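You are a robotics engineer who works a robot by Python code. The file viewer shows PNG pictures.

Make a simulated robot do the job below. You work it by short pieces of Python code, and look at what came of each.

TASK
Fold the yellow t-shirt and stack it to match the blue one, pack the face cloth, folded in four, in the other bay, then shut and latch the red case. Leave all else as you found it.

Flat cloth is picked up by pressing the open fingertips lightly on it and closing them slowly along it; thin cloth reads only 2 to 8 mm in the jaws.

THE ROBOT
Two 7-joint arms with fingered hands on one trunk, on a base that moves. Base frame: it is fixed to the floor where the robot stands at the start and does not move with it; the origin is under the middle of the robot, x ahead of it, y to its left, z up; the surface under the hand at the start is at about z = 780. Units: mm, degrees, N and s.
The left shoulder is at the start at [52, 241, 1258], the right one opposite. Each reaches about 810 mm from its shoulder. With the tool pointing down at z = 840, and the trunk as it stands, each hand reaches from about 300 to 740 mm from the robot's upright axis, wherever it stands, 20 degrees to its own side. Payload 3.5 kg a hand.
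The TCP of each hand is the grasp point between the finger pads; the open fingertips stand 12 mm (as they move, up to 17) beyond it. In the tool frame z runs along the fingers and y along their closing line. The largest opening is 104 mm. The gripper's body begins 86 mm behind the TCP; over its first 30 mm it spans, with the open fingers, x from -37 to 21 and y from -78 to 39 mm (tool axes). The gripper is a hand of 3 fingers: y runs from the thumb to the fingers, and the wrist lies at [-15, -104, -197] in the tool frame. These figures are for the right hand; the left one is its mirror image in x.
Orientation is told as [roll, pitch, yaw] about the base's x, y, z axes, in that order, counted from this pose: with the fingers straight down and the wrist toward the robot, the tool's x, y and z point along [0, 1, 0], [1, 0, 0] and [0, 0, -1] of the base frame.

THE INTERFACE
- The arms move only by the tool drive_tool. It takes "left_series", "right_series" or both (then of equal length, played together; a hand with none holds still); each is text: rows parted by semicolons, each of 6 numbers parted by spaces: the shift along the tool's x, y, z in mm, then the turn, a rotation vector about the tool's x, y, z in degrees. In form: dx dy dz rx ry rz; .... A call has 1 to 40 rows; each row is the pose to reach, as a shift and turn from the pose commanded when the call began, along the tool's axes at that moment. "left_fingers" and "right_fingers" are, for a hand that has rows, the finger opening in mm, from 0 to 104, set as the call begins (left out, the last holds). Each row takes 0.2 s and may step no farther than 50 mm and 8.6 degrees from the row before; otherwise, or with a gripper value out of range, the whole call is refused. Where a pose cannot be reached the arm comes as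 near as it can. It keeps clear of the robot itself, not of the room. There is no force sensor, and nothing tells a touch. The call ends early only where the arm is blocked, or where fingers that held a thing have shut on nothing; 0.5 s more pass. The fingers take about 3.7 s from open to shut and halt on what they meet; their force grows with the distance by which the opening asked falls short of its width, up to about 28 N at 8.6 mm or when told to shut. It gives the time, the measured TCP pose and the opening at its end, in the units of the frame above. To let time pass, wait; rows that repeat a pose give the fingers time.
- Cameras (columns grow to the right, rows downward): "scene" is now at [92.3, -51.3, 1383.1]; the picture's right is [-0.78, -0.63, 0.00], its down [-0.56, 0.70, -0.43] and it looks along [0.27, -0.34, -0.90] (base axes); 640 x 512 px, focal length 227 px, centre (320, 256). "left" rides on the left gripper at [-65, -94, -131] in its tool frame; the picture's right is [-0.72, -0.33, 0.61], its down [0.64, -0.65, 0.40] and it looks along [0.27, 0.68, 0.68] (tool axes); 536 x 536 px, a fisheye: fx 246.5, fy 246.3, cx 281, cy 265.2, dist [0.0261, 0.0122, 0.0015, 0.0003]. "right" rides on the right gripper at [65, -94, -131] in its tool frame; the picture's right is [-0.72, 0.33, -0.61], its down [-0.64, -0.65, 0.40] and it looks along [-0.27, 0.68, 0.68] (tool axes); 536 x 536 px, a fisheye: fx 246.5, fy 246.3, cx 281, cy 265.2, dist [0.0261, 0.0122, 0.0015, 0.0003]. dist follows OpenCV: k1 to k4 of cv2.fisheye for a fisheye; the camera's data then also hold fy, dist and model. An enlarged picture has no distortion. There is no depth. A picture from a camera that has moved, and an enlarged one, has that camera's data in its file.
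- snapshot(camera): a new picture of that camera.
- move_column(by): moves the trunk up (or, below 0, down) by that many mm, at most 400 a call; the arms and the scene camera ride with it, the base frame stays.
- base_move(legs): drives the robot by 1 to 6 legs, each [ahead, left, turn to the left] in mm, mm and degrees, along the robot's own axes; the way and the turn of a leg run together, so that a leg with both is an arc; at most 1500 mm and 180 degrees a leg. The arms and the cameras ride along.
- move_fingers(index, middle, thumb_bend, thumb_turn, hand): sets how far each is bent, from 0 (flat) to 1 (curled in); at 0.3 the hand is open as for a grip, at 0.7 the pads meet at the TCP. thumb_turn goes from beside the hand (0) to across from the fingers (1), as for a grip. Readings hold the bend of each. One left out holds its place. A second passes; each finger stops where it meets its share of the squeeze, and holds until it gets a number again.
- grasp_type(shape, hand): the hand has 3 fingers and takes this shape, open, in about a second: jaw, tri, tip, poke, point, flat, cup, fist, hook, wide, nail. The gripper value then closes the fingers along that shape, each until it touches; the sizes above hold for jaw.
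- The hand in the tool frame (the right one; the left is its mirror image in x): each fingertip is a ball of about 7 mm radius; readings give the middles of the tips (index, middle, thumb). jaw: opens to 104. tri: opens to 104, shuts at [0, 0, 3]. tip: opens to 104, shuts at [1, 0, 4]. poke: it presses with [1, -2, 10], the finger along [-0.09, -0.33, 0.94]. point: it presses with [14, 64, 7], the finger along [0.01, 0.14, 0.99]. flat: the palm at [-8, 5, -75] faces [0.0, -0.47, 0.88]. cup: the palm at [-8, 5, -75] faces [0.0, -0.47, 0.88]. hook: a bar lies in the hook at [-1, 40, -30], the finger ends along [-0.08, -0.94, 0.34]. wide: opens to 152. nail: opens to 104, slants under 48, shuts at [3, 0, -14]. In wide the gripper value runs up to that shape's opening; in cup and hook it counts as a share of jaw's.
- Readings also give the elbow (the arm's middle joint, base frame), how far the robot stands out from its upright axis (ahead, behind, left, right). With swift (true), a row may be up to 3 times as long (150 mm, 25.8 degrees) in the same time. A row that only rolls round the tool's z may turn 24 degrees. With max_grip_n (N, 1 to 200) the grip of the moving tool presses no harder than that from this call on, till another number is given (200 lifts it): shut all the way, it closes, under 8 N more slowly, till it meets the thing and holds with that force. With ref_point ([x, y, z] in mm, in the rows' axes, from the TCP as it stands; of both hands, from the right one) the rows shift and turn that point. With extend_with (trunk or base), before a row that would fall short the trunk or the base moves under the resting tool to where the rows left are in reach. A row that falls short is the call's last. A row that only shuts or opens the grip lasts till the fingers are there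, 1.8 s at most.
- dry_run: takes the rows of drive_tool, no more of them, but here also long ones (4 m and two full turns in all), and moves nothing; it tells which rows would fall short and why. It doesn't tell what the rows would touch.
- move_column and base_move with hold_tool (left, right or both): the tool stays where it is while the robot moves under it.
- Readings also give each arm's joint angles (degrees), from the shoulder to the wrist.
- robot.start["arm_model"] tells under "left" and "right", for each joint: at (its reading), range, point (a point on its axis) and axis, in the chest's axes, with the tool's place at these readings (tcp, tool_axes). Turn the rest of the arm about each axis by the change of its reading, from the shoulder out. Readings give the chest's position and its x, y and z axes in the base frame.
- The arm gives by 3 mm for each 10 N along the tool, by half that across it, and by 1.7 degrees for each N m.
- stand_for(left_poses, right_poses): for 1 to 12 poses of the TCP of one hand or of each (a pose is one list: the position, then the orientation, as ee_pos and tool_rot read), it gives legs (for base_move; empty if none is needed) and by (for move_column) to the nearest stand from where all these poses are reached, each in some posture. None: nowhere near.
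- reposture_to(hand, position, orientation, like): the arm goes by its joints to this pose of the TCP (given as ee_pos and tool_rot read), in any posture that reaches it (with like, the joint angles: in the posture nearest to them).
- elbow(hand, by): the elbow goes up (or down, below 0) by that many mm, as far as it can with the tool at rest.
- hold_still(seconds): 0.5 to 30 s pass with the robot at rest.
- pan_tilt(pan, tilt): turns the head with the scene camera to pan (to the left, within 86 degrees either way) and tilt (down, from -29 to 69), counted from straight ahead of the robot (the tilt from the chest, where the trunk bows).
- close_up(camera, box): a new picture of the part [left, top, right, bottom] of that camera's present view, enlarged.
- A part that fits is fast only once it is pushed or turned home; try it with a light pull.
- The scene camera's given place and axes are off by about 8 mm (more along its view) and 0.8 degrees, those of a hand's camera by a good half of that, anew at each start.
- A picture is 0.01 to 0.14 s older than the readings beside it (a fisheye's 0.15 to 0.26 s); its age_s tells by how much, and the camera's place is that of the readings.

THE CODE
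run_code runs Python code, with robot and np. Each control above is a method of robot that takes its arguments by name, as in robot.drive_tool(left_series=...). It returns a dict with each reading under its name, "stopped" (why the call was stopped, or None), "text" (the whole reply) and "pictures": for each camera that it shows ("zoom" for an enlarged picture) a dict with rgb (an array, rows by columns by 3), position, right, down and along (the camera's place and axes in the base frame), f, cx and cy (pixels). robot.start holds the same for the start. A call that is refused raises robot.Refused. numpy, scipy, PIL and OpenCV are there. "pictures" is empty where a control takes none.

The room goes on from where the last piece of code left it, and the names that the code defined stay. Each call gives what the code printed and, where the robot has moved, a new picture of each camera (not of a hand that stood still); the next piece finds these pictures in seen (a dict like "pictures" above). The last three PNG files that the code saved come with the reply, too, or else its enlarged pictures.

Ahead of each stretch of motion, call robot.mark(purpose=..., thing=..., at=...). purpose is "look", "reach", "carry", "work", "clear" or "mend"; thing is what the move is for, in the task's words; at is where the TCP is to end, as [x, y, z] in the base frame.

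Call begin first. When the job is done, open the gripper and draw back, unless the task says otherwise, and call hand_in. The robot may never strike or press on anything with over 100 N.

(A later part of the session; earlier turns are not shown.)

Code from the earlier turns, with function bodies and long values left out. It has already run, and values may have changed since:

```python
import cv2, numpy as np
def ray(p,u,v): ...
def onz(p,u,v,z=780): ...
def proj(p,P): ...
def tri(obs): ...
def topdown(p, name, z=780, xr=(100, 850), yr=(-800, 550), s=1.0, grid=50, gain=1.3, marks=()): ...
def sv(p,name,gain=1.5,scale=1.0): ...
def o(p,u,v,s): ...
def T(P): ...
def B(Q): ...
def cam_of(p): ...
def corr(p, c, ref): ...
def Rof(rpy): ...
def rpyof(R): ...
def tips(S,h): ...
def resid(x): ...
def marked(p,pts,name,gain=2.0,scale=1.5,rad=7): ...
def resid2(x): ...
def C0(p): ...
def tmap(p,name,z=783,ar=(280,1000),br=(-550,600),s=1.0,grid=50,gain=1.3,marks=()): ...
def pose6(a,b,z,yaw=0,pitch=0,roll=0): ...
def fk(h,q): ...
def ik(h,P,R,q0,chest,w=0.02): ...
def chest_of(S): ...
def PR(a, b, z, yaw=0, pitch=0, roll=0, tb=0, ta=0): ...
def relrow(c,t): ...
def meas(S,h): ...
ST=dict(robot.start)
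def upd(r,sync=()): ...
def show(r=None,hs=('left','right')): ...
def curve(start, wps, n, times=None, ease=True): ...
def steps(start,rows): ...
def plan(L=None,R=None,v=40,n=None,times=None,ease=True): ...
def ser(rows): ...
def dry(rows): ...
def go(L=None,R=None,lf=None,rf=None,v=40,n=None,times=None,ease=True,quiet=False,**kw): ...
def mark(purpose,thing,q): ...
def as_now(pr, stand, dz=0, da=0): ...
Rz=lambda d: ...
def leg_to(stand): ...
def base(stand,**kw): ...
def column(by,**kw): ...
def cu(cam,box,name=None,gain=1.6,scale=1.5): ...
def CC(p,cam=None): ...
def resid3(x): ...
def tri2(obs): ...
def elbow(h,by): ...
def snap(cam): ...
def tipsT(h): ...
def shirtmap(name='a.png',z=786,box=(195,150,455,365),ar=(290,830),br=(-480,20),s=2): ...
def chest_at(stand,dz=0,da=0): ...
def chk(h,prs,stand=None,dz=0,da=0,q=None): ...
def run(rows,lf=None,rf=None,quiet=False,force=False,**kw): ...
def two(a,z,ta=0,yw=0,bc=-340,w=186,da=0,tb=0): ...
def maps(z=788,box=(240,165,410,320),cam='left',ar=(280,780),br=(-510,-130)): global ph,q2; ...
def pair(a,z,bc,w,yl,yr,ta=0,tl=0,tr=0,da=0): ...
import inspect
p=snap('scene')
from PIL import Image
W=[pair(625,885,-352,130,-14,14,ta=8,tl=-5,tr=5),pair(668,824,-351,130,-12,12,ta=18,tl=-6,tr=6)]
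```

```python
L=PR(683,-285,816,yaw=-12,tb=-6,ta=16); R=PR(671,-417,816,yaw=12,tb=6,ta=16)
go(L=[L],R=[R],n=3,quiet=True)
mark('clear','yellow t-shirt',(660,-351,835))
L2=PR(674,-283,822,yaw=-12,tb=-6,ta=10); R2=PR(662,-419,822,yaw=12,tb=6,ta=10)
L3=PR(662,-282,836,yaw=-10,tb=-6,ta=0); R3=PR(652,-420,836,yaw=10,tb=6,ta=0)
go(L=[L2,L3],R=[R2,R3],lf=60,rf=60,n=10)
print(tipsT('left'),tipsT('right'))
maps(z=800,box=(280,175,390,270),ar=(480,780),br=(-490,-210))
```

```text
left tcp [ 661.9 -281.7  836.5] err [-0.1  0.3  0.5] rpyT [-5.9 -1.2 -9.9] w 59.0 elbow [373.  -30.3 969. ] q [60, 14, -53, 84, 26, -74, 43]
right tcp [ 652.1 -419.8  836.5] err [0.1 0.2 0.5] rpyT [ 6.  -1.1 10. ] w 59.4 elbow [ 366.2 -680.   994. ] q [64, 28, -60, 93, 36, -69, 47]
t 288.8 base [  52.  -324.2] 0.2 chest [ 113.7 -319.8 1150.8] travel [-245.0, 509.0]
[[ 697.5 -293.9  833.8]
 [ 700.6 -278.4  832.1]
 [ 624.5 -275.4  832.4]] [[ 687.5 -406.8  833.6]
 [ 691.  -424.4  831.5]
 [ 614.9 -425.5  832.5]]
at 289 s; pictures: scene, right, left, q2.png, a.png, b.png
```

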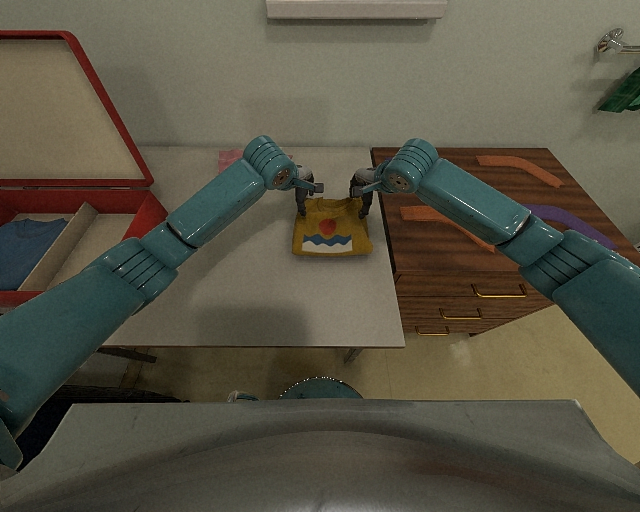

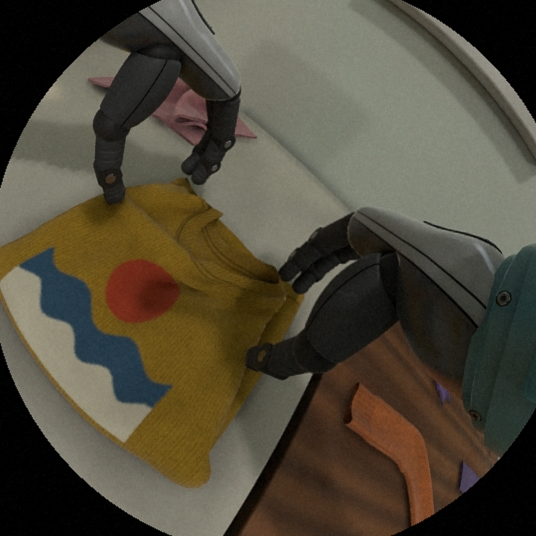

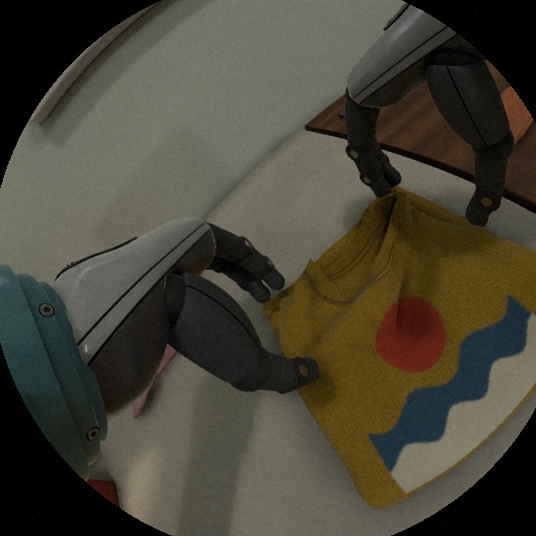

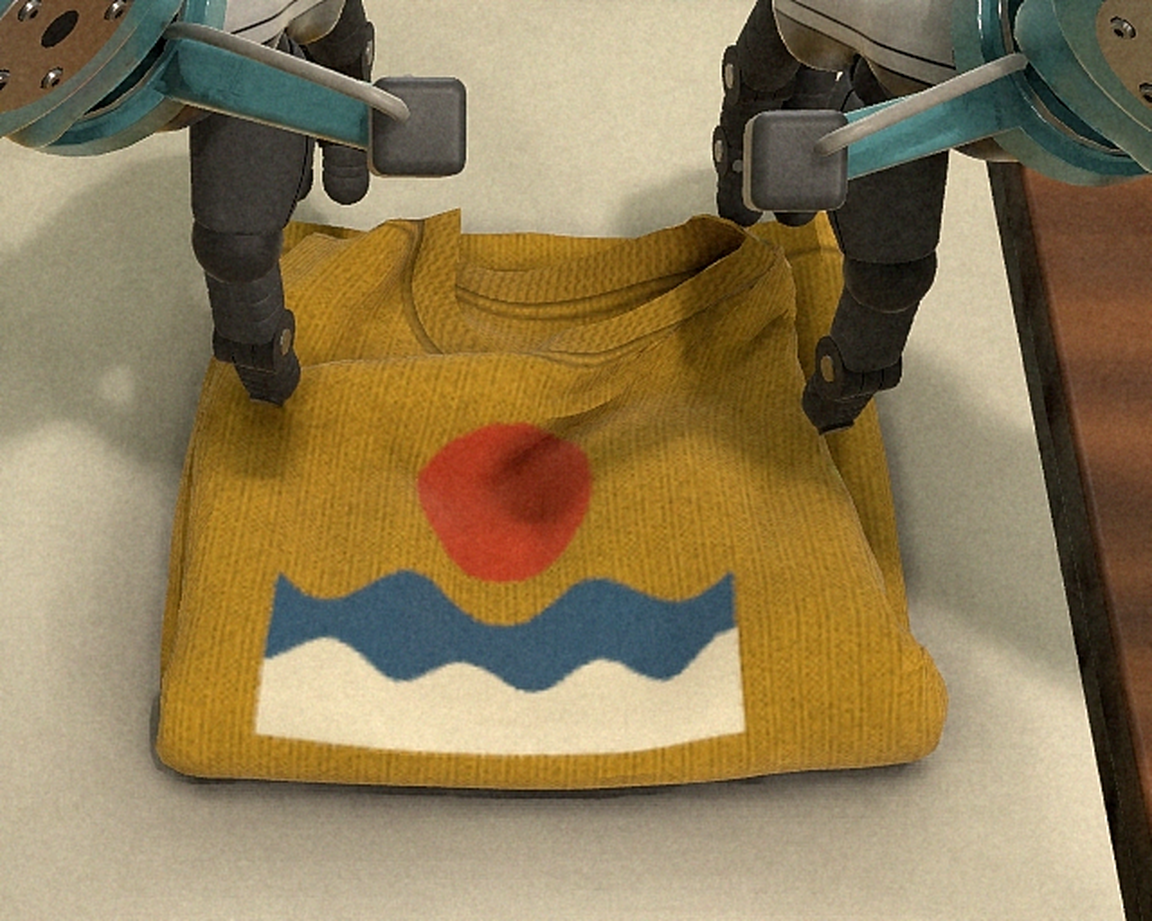

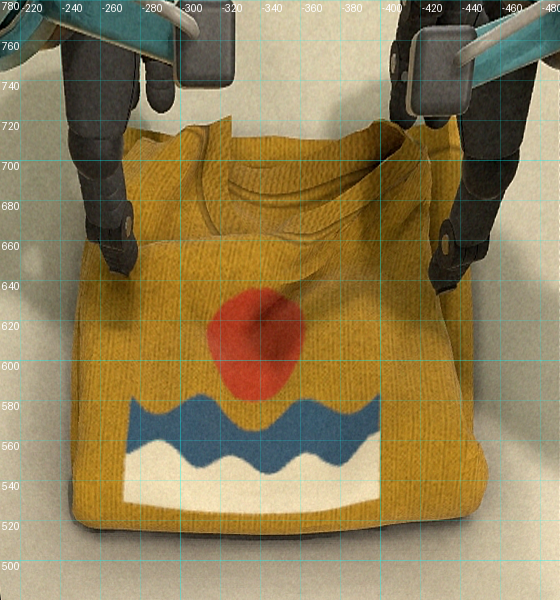

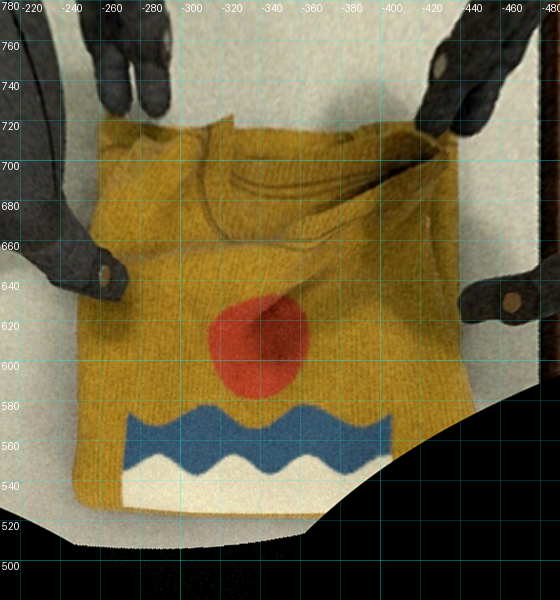

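```python
show()
p1=cu('right',(140,150,330,340),'r.png',1.8)
p2=cu('left',(250,160,440,350),'l.png',1.8)
```

```text
left tcp [ 661.9 -281.7  836.5] err [-0.1  0.3  0.5] rpyT [-5.9 -1.2 -9.9] w 59.0 elbow [373.  -30.3 969. ] q [60, 14, -53, 84, 26, -74, 43]
right tcp [ 652.1 -419.8  836.5] err [0.1 0.2 0.5] rpyT [ 6.  -1.1 10. ] w 59.4 elbow [ 366.2 -680.   994. ] q [64, 28, -60, 93, 36, -69, 47]
t 288.8 base [  52.  -324.2] 0.2 chest [ 113.7 -319.8 1150.8] travel [-245.0, 509.0]
at 289 s; pictures: r.png, l.png
```

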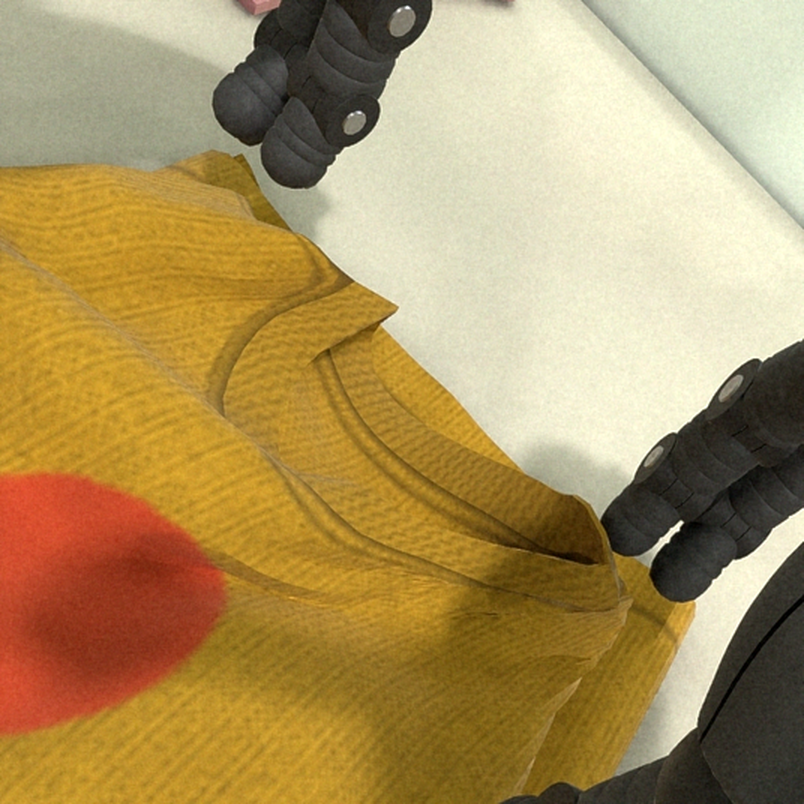

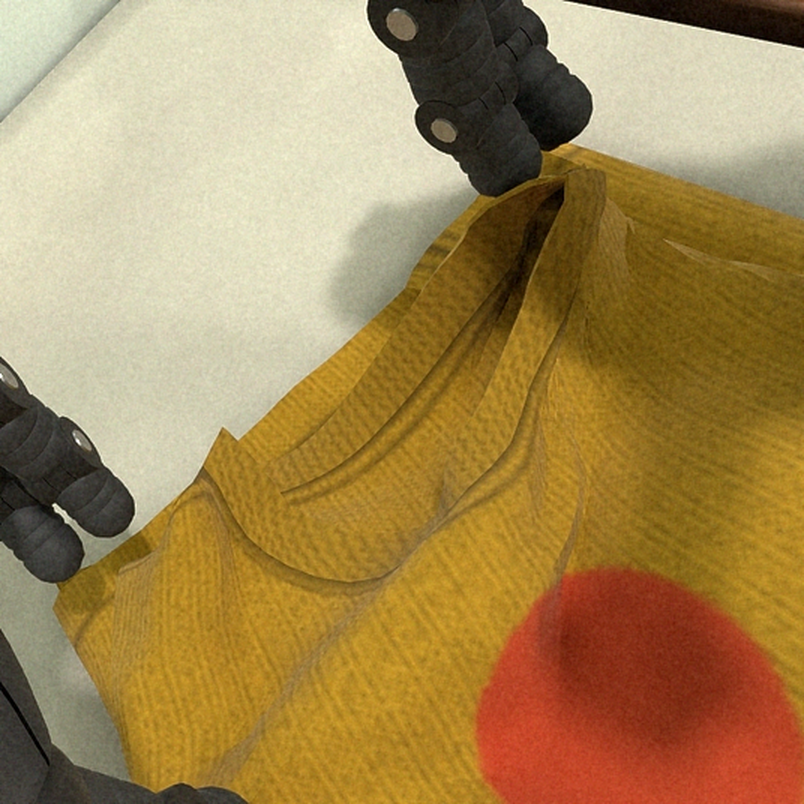

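```python
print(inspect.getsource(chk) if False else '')
stand=(82,2,25.7)
def bayL(a,z,ta=0,bc=447,w=130): return PR(a,bc+w/2,z,yaw=-4,ta=ta)
def bayR(a,z,ta=0,bc=447,w=130): return PR(a,bc-w/2,z,yaw=20,tb=10,ta=ta)
path=[(450,1060,-10),(455,1010,-10),(500,975,-5),(560,910,0),(595,840,4)]
print(chk('left',[bayL(*p) for p in path],stand=stand,dz=-38))
print(chk('right',[bayR(*p) for p in path],stand=stand,dz=-38))
def cam(pr,h):
    P,R_=pr
    return P,R_
print(bayL(595,840))
```

```text
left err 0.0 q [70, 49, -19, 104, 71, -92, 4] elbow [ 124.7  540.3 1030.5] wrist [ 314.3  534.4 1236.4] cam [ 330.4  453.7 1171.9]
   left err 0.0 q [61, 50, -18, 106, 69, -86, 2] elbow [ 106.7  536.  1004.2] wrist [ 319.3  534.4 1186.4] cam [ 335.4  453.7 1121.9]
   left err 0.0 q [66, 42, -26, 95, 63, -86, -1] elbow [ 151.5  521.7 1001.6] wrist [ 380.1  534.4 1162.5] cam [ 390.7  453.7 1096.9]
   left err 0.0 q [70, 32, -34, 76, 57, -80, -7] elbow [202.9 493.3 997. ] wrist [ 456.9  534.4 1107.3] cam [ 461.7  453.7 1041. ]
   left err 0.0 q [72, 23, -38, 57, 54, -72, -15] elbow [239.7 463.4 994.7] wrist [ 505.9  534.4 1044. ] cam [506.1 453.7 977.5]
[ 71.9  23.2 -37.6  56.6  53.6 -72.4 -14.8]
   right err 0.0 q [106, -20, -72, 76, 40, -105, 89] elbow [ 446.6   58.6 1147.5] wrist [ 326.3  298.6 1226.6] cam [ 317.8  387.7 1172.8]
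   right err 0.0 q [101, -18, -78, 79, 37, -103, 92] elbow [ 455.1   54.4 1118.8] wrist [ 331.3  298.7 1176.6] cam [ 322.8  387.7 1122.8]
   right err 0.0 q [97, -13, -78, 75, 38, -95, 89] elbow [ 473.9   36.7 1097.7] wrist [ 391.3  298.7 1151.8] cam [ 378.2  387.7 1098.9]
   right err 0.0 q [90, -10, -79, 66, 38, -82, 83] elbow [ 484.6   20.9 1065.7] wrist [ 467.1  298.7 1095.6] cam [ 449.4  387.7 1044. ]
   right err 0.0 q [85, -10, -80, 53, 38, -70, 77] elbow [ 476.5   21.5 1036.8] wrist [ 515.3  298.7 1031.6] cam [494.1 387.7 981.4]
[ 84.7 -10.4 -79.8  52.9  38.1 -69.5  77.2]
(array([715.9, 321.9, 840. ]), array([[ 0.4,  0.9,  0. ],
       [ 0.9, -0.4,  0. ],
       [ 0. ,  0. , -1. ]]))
at 289 s; pictures: none, as the robot has not moved
```

```python
mark('reach','yellow t-shirt',(680,-345,798))
L=PR(680,-280,828,yaw=0,ta=4); R=PR(680,-418,828,yaw=22,tb=10,ta=4)
Lm=PR(676,-281,838,yaw=-5,tb=-3,ta=2); Rm=PR(674,-420,838,yaw=16,tb=8,ta=2)
go(L=[Lm,L],R=[Rm,R],n=5)
print(tipsT('left'),tipsT('right'))
maps(z=797,box=(280,175,390,270),ar=(480,780),br=(-490,-210))
```

```text
left tcp [ 680.5 -279.6  828.5] err [0.5 0.4 0.5] rpyT [-0.2  4.   0.1] w 59.0 elbow [390.5 -72.  989. ] q [66, 6, -54, 71, 22, -80, 48]
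right tcp [ 680.3 -418.2  828.9] err [ 0.3 -0.2  0.9] rpyT [10.6 -0.2 21.6] w 59.4 elbow [ 377.  -670.5 1003. ] q [66, 26, -58, 78, 53, -58, 24]
t 290.3 base [  52.  -324.2] 0.2 chest [ 113.6 -319.9 1150.8] travel [-245.0, 509.0]
[[ 717.3 -285.1  821.8]
 [ 717.6 -269.2  821.8]
 [ 642.4 -279.6  827.9]] [[ 712.3 -398.1  825.9]
 [ 719.1 -414.4  822.4]
 [ 644.8 -431.1  825.6]]
at 290 s; pictures: scene, right, left, q2.png, a.png, b.png
```

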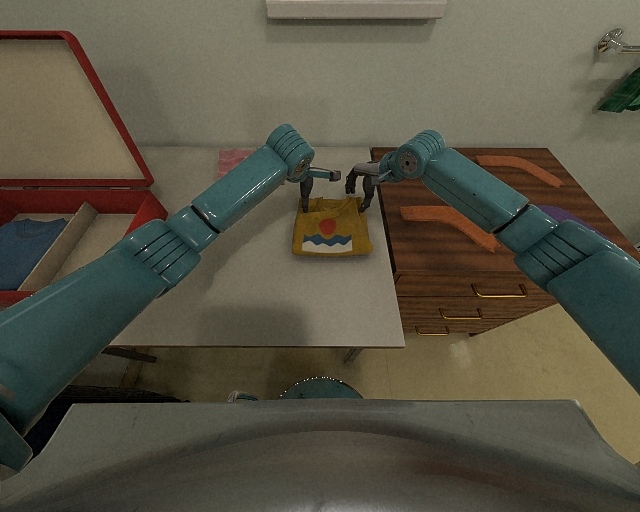

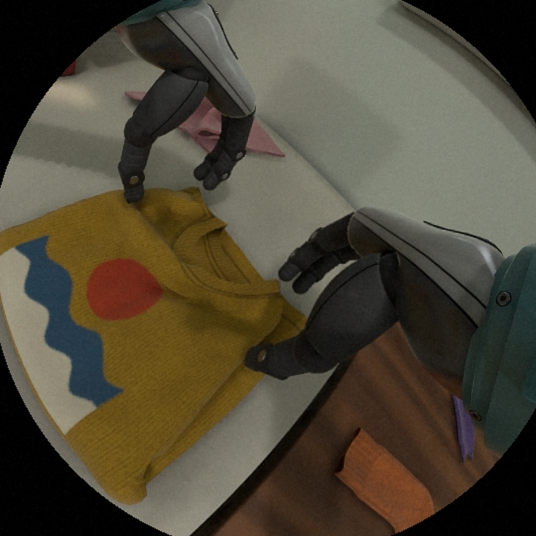

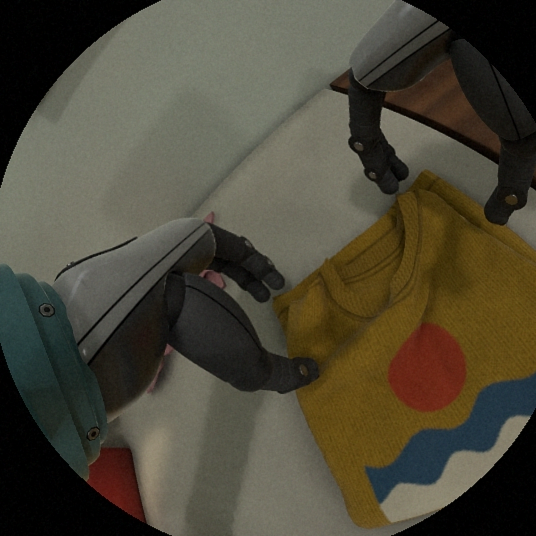

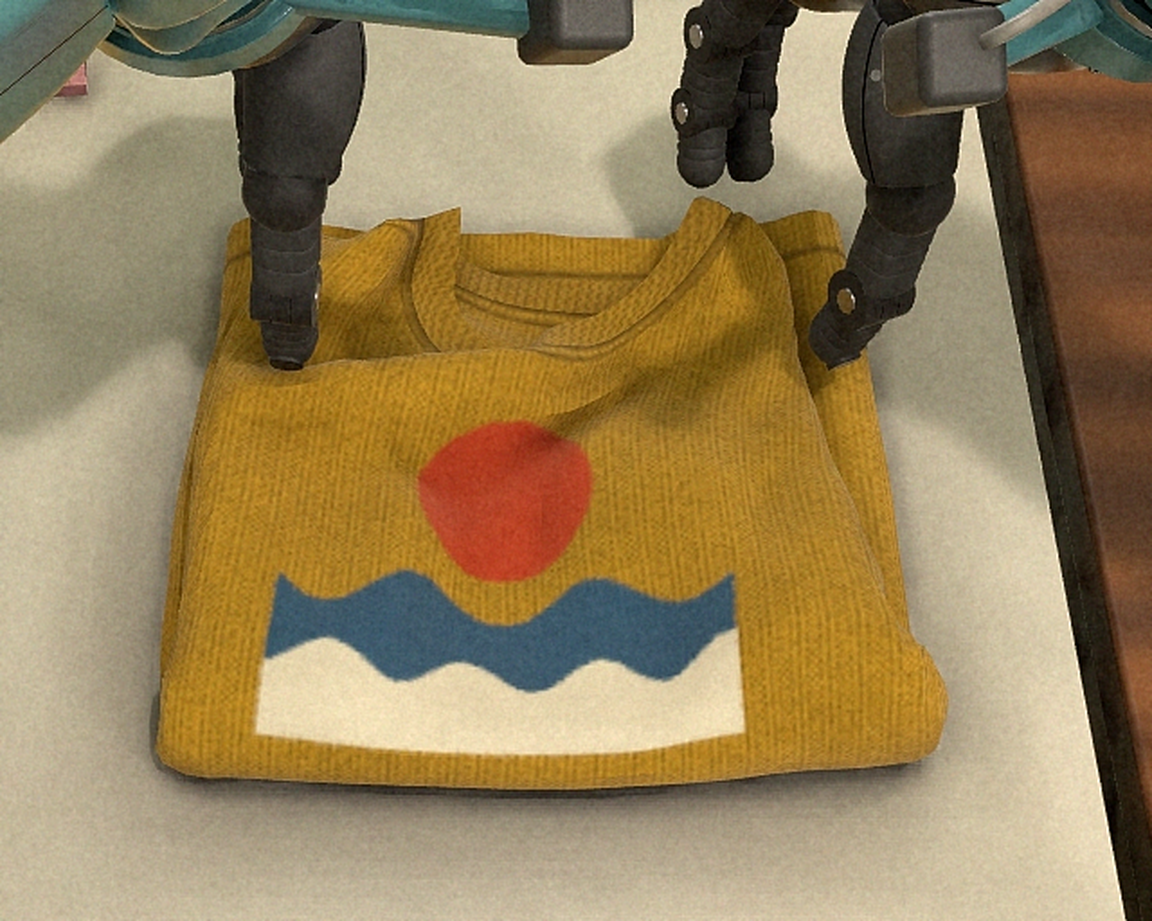

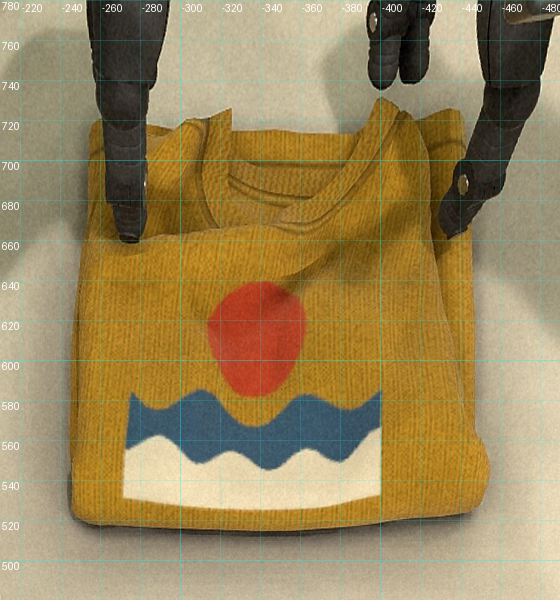

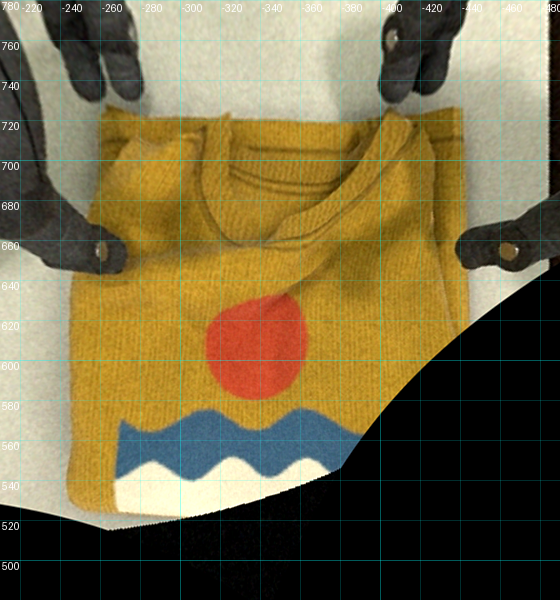

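```python
pl=cu('left',(240,140,480,380),'l.png',1.8)
pr_=cu('right',(120,150,340,370),'r.png',1.8)
tmap(pl,'a.png',z=786,ar=(620,760),br=(-460,-230),s=4,grid=10,gain=1.8)
tmap(pr_,'b.png',z=786,ar=(620,760),br=(-460,-230),s=4,grid=10,gain=1.8)
```

```text
at 290 s; pictures: r.png, a.png, b.png
```

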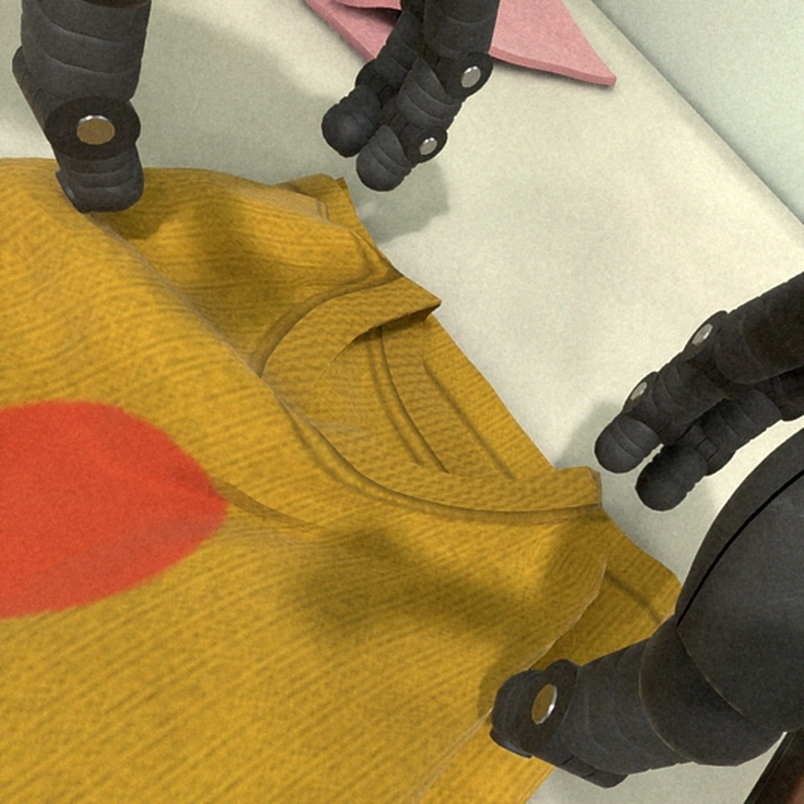

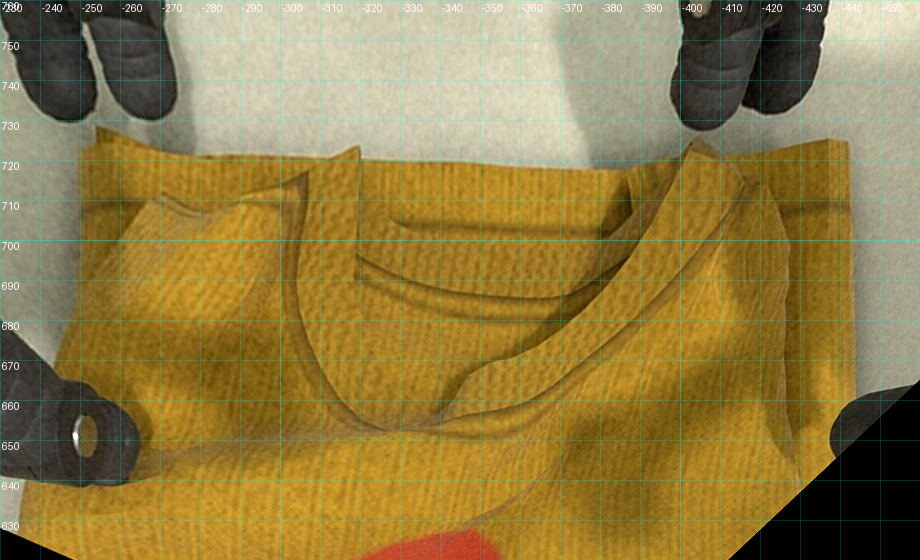

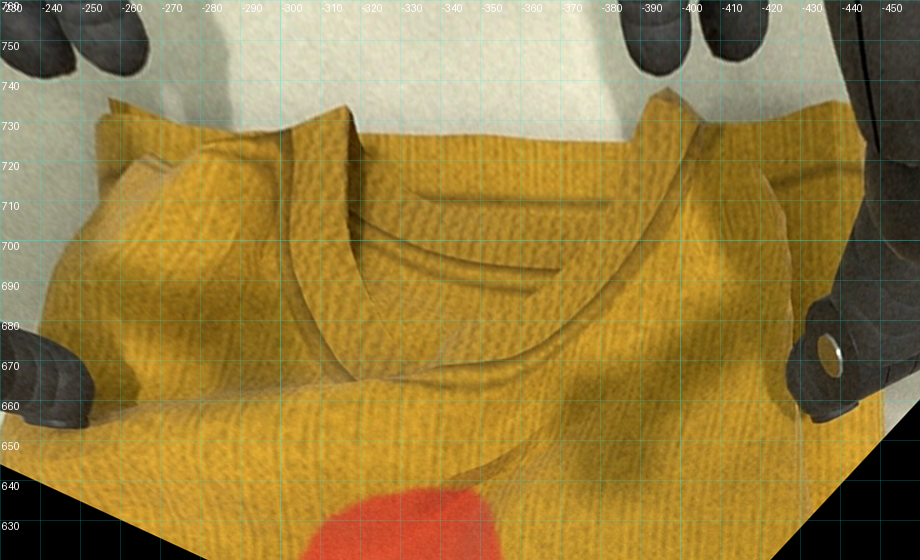

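```python
def tips_at(h,pr):
    P,R_=pr
    return np.round(np.array([T(P+R_@np.array(t)) for t in ST[h+'_fingertips']]),1)
L=PR(680,-275,794.3,yaw=-10,ta=2.5); R=PR(680,-406,795.3,yaw=14,tb=8,ta=3)
print(tips_at('left',L),tips_at('right',R))
L1=PR(680,-275,812,yaw=-9,ta=2.5); R1=PR(680,-407,814,yaw=15,tb=8,ta=3)
go(L=[L1,L],R=[R1,R],n=6)
print(tipsT('left'),tipsT('right'))
p1=cu('right',(140,150,330,380),'r.png',1.8)
p2=cu('left',(240,160,450,390),'l.png',1.8)
```

```text
[[ 715.4 -286.9  788.7]
 [ 718.5 -271.3  788.5]
 [ 642.5 -268.3  792.6]] [[ 714.3 -390.6  791.3]
 [ 718.8 -407.8  788.5]
 [ 643.1 -414.1  792.8]]
left tcp [ 680.  -275.1  797.4] err [ 0.  -0.1  3.1] rpyT [-0.4  2.3 -9.9] w 59.3 elbow [380.6 -56.2 975. ] q [62, 9, -55, 70, 25, -71, 38]
right tcp [ 680.4 -405.7  797.8] err [0.4 0.3 2.5] rpyT [ 8.4  0.7 14. ] w 59.5 elbow [ 376.1 -650.   988. ] q [64, 22, -60, 76, 41, -59, 36]
t 292.0 base [  52.  -324.2] 0.3 chest [ 112.9 -319.8 1151. ] travel [-245.0, 509.0]
[[ 715.4 -286.9  791.9]
 [ 718.6 -271.3  791.7]
 [ 642.5 -268.5  795.6]] [[ 714.8 -390.1  794. ]
 [ 719.3 -407.3  791.2]
 [ 643.6 -413.8  795.1]]
at 292 s; pictures: scene, right, left, r.png, l.png
```

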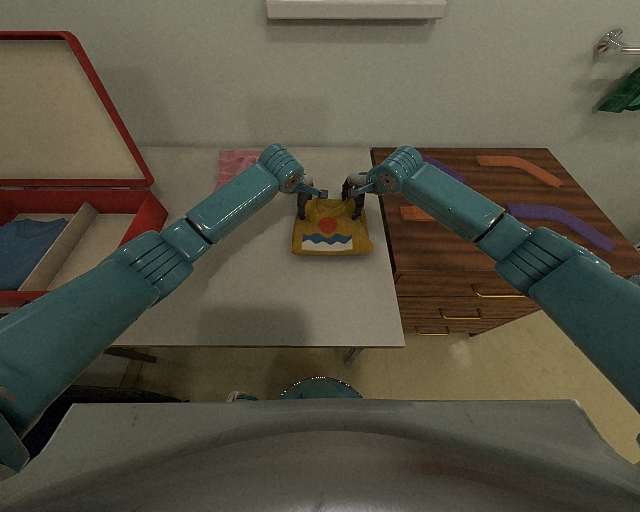

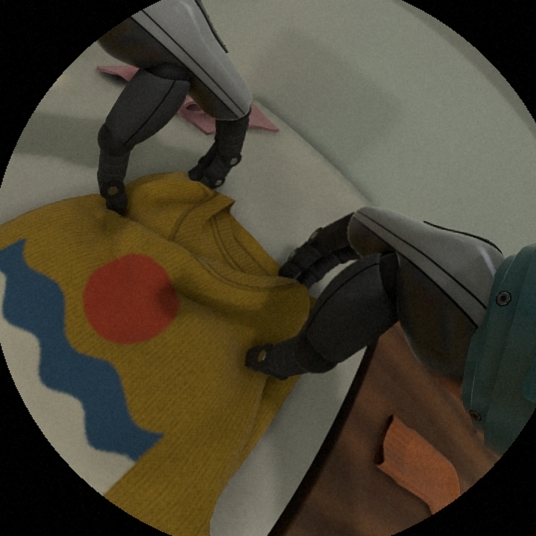

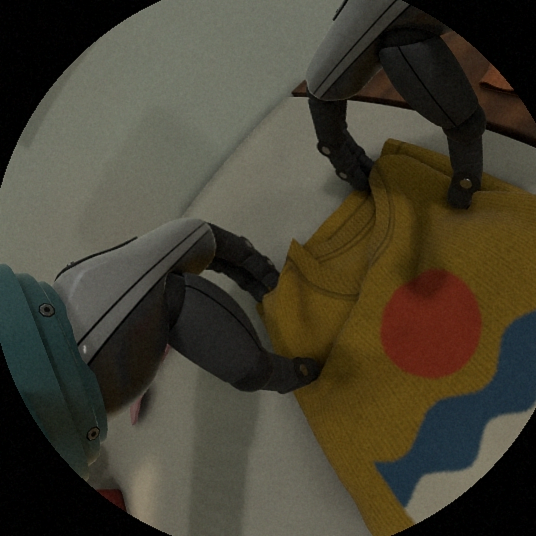

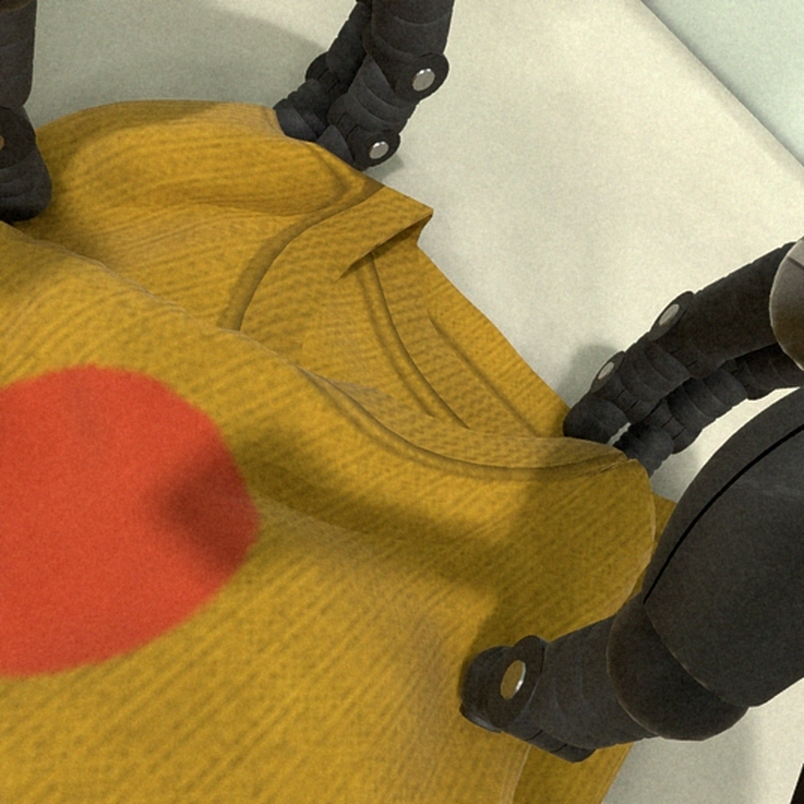

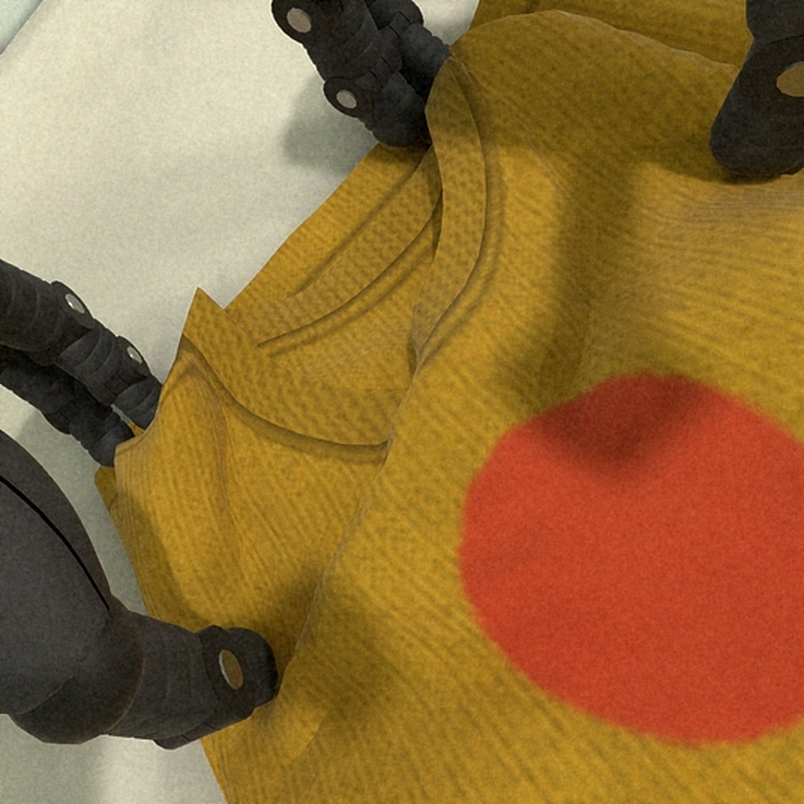

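```python
go(L=[L],R=[R],lf=0,rf=0,n=12,quiet=True)
print(ST['left_fingertips'],ST['right_fingertips'])
mark('carry','yellow t-shirt',(672,-341,850))
L2=PR(672,-277,850,yaw=-10,ta=0); R2=PR(672,-406,850,yaw=14,tb=8,ta=0)
go(L=[L2],R=[R2],n=5)
print(ST['left_fingertips'],ST['right_fingertips'])
p1=cu('right',(100,140,340,400),'r.png',1.8)
p2=cu('left',(230,160,470,420),'l.png',1.8)
p3=cu('scene',(280,175,390,270),'s.png',1.8)
```

```text
[[-5.5, 0.8, 4.1], [12.3, 0.3, 4.5], [1.0, -18.4, 2.9]] [[6.7, 2.7, 3.7], [-10.8, 2.6, 4.0], [-0.2, -18.6, 2.8]]
left tcp [ 671.6 -277.3  850.5] err [-0.4 -0.3  0.5] rpyT [  0.    0.  -10.1] w 0.0 elbow [385.8 -45.3 984. ] q [64, 11, -54, 81, 24, -79, 40]
right tcp [ 672.  -406.5  850.4] err [ 0.  -0.5  0.4] rpyT [ 7.8 -1.9 13.8] w 0.0 elbow [ 378.6 -669.  1004. ] q [67, 26, -60, 87, 41, -65, 41]
t 299.0 base [  52.  -324.2] 0.2 chest [ 113.8 -320.  1150.5] travel [-245.0, 509.0]
[[-5.5, 0.8, 4.1], [11.8, 1.2, 4.1], [1.0, -18.4, 2.9]] [[6.7, 2.7, 3.7], [-10.8, 2.6, 4.0], [-0.2, -18.6, 2.8]]
at 299 s; pictures: scene, right, left, r.png, l.png, s.png
```

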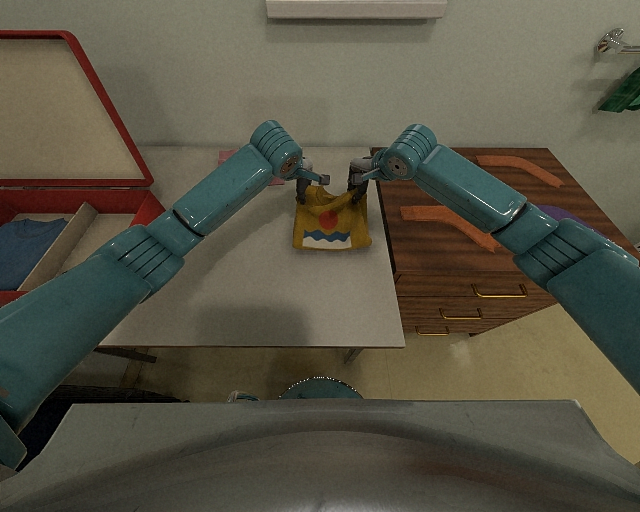

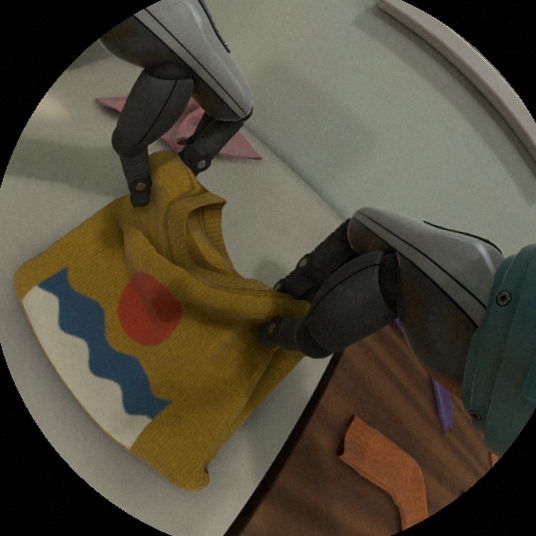

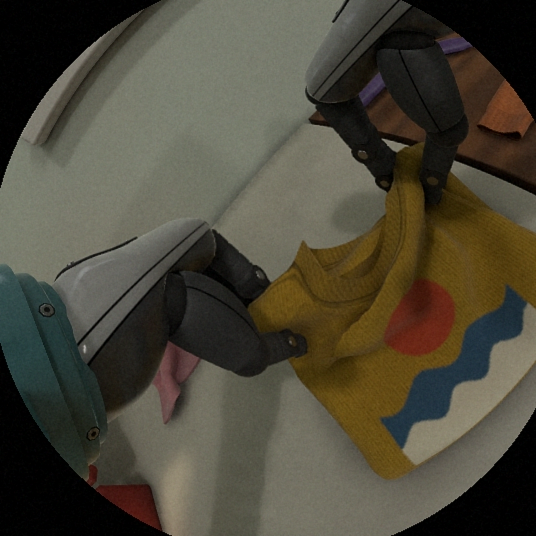

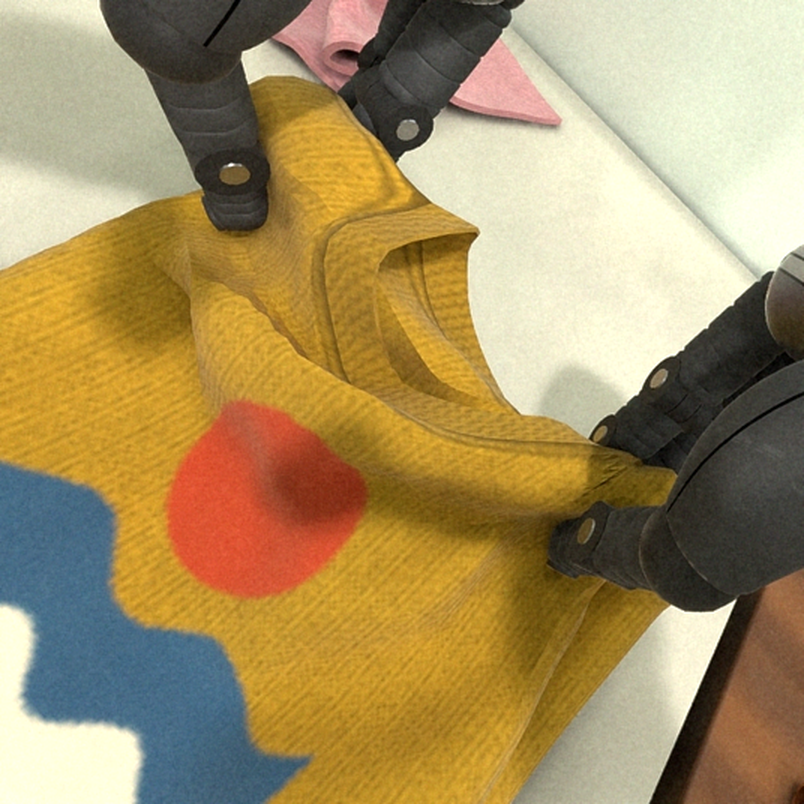

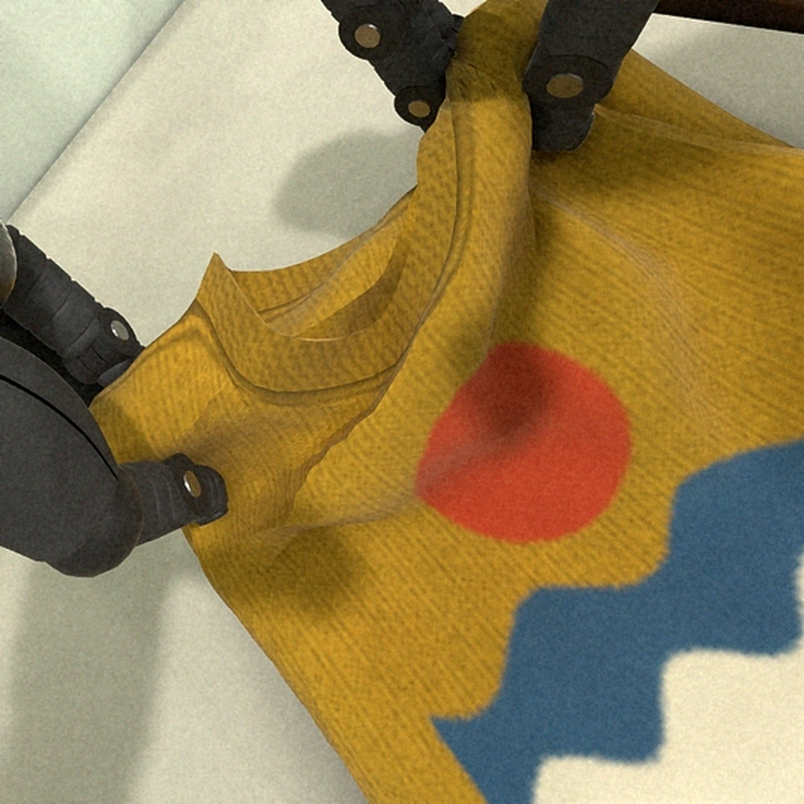

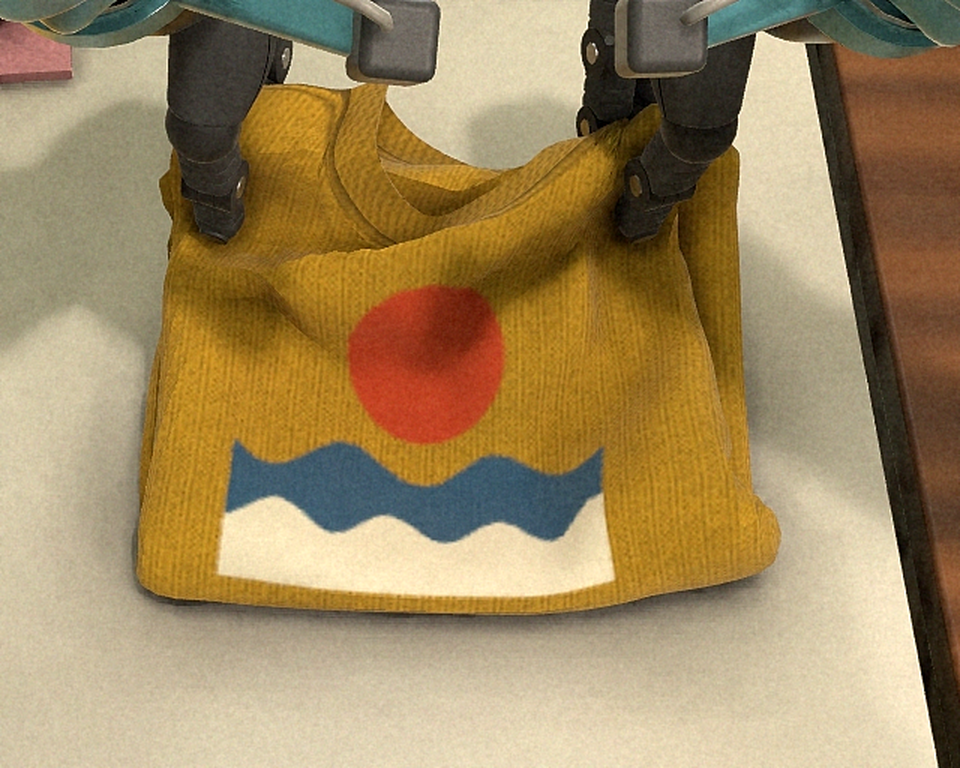

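```python
print(ST['left_fingertips'][2], ST['right_fingertips'][2])
mark('carry','yellow t-shirt',(560,-341,1110))
def hl(a,z,ta=0): return PR(a,-277,z,yaw=-10,ta=ta)
def hr(a,z,ta=0): return PR(a,-406,z,yaw=14,tb=8,ta=ta)
P=[(635,910,-4),(590,970,-10),(565,1040,-15),(560,1110,-20)]
print(chk('left',[hl(*p) for p in P]));print(chk('right',[hr(*p) for p in P]))
```

```text
[1.0, -18.4, 2.9] [-0.2, -18.6, 2.8]
   left err 0.0 q [64, 14, -52, 98, 23, -90, 45] elbow [384.5 -27.3 987.3] wrist [ 521.3 -244.1 1099.8] cam [ 522.3 -324.7 1033.4]
   left err 0.0 q [66, 15, -52, 114, 21, -102, 49] elbow [387.5 -19.5 994.9] wrist [ 457.1 -244.1 1146.9] cam [ 465.  -324.7 1081. ]
   left err 0.0 q [72, 13, -49, 122, 22, -112, 51] elbow [ 405.1  -30.  1024.6] wrist [ 417.2 -244.1 1204.6] cam [ 430.8 -324.7 1139.7]
   left err 0.0 q [89, 17, -55, 122, 34, -112, 60] elbow [ 425.   -12.  1106.8] wrist [ 398.4 -244.1 1261.1] cam [ 417.6 -324.7 1197.6]
[  89.1   17.1  -54.5  121.8   34.5 -112.    60.2]
   right err 0.0 q [68, 31, -58, 104, 39, -74, 48] elbow [ 371.9 -694.4 1014.7] wrist [ 524.4 -473.  1092.4] cam [ 518.9 -384.3 1037.5]
   right err 0.0 q [69, 35, -55, 121, 36, -84, 55] elbow [ 368.2 -712.  1027.7] wrist [ 460.9 -473.  1139.9] cam [ 461.2 -384.3 1084.7]
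   right err 0.0 q [76, 34, -52, 129, 40, -93, 58] elbow [ 381.3 -711.3 1056.9] wrist [ 421.6 -473.  1198. ] cam [ 426.7 -384.3 1143.1]
   right err 0.0 q [85, 32, -48, 129, 44, -98, 58] elbow [ 397.1 -702.1 1094.3] wrist [ 403.3 -472.9 1254.9] cam [ 413.2 -384.3 1200.6]
[ 84.6  32.2 -48.1 129.   43.9 -98.5  58. ]
at 299 s; pictures: none, as the robot has not moved
```

```python
P=[(635,910,-4),(595,970,-10),(572,1040,-17),(570,1110,-24)]
go(L=[hl(*p) for p in P],R=[hr(*p) for p in P],v=35)
print(ST['left_fingertips'][2],ST['right_fingertips'][2])
p3=cu('scene',(240,60,420,260),'s.png',1.8)
```

```text
left tcp [ 569.8 -277.2 1110.3] err [-0.2 -0.2  0.3] rpyT [  4.5 -23.8 -11.2] w 0.0 elbow [ 421.4  -28.5 1071. ] q [82, 14, -50, 123, 23, -113, 52]
right tcp [ 570.1 -406.  1110.5] err [ 0.1 -0.   0.5] rpyT [  1.5 -25.1  15.7] w 0.0 elbow [ 393.8 -706.2 1089. ] q [83, 33, -49, 130, 39, -95, 57]
t 302.0 base [  52.  -324.2] 0.2 chest [ 113.9 -319.8 1150.5] travel [-245.0, 509.0]
[0.3, -18.6, 3.2] [-0.2, -18.6, 2.8]
at 302 s; pictures: scene, right, left, s.png
```

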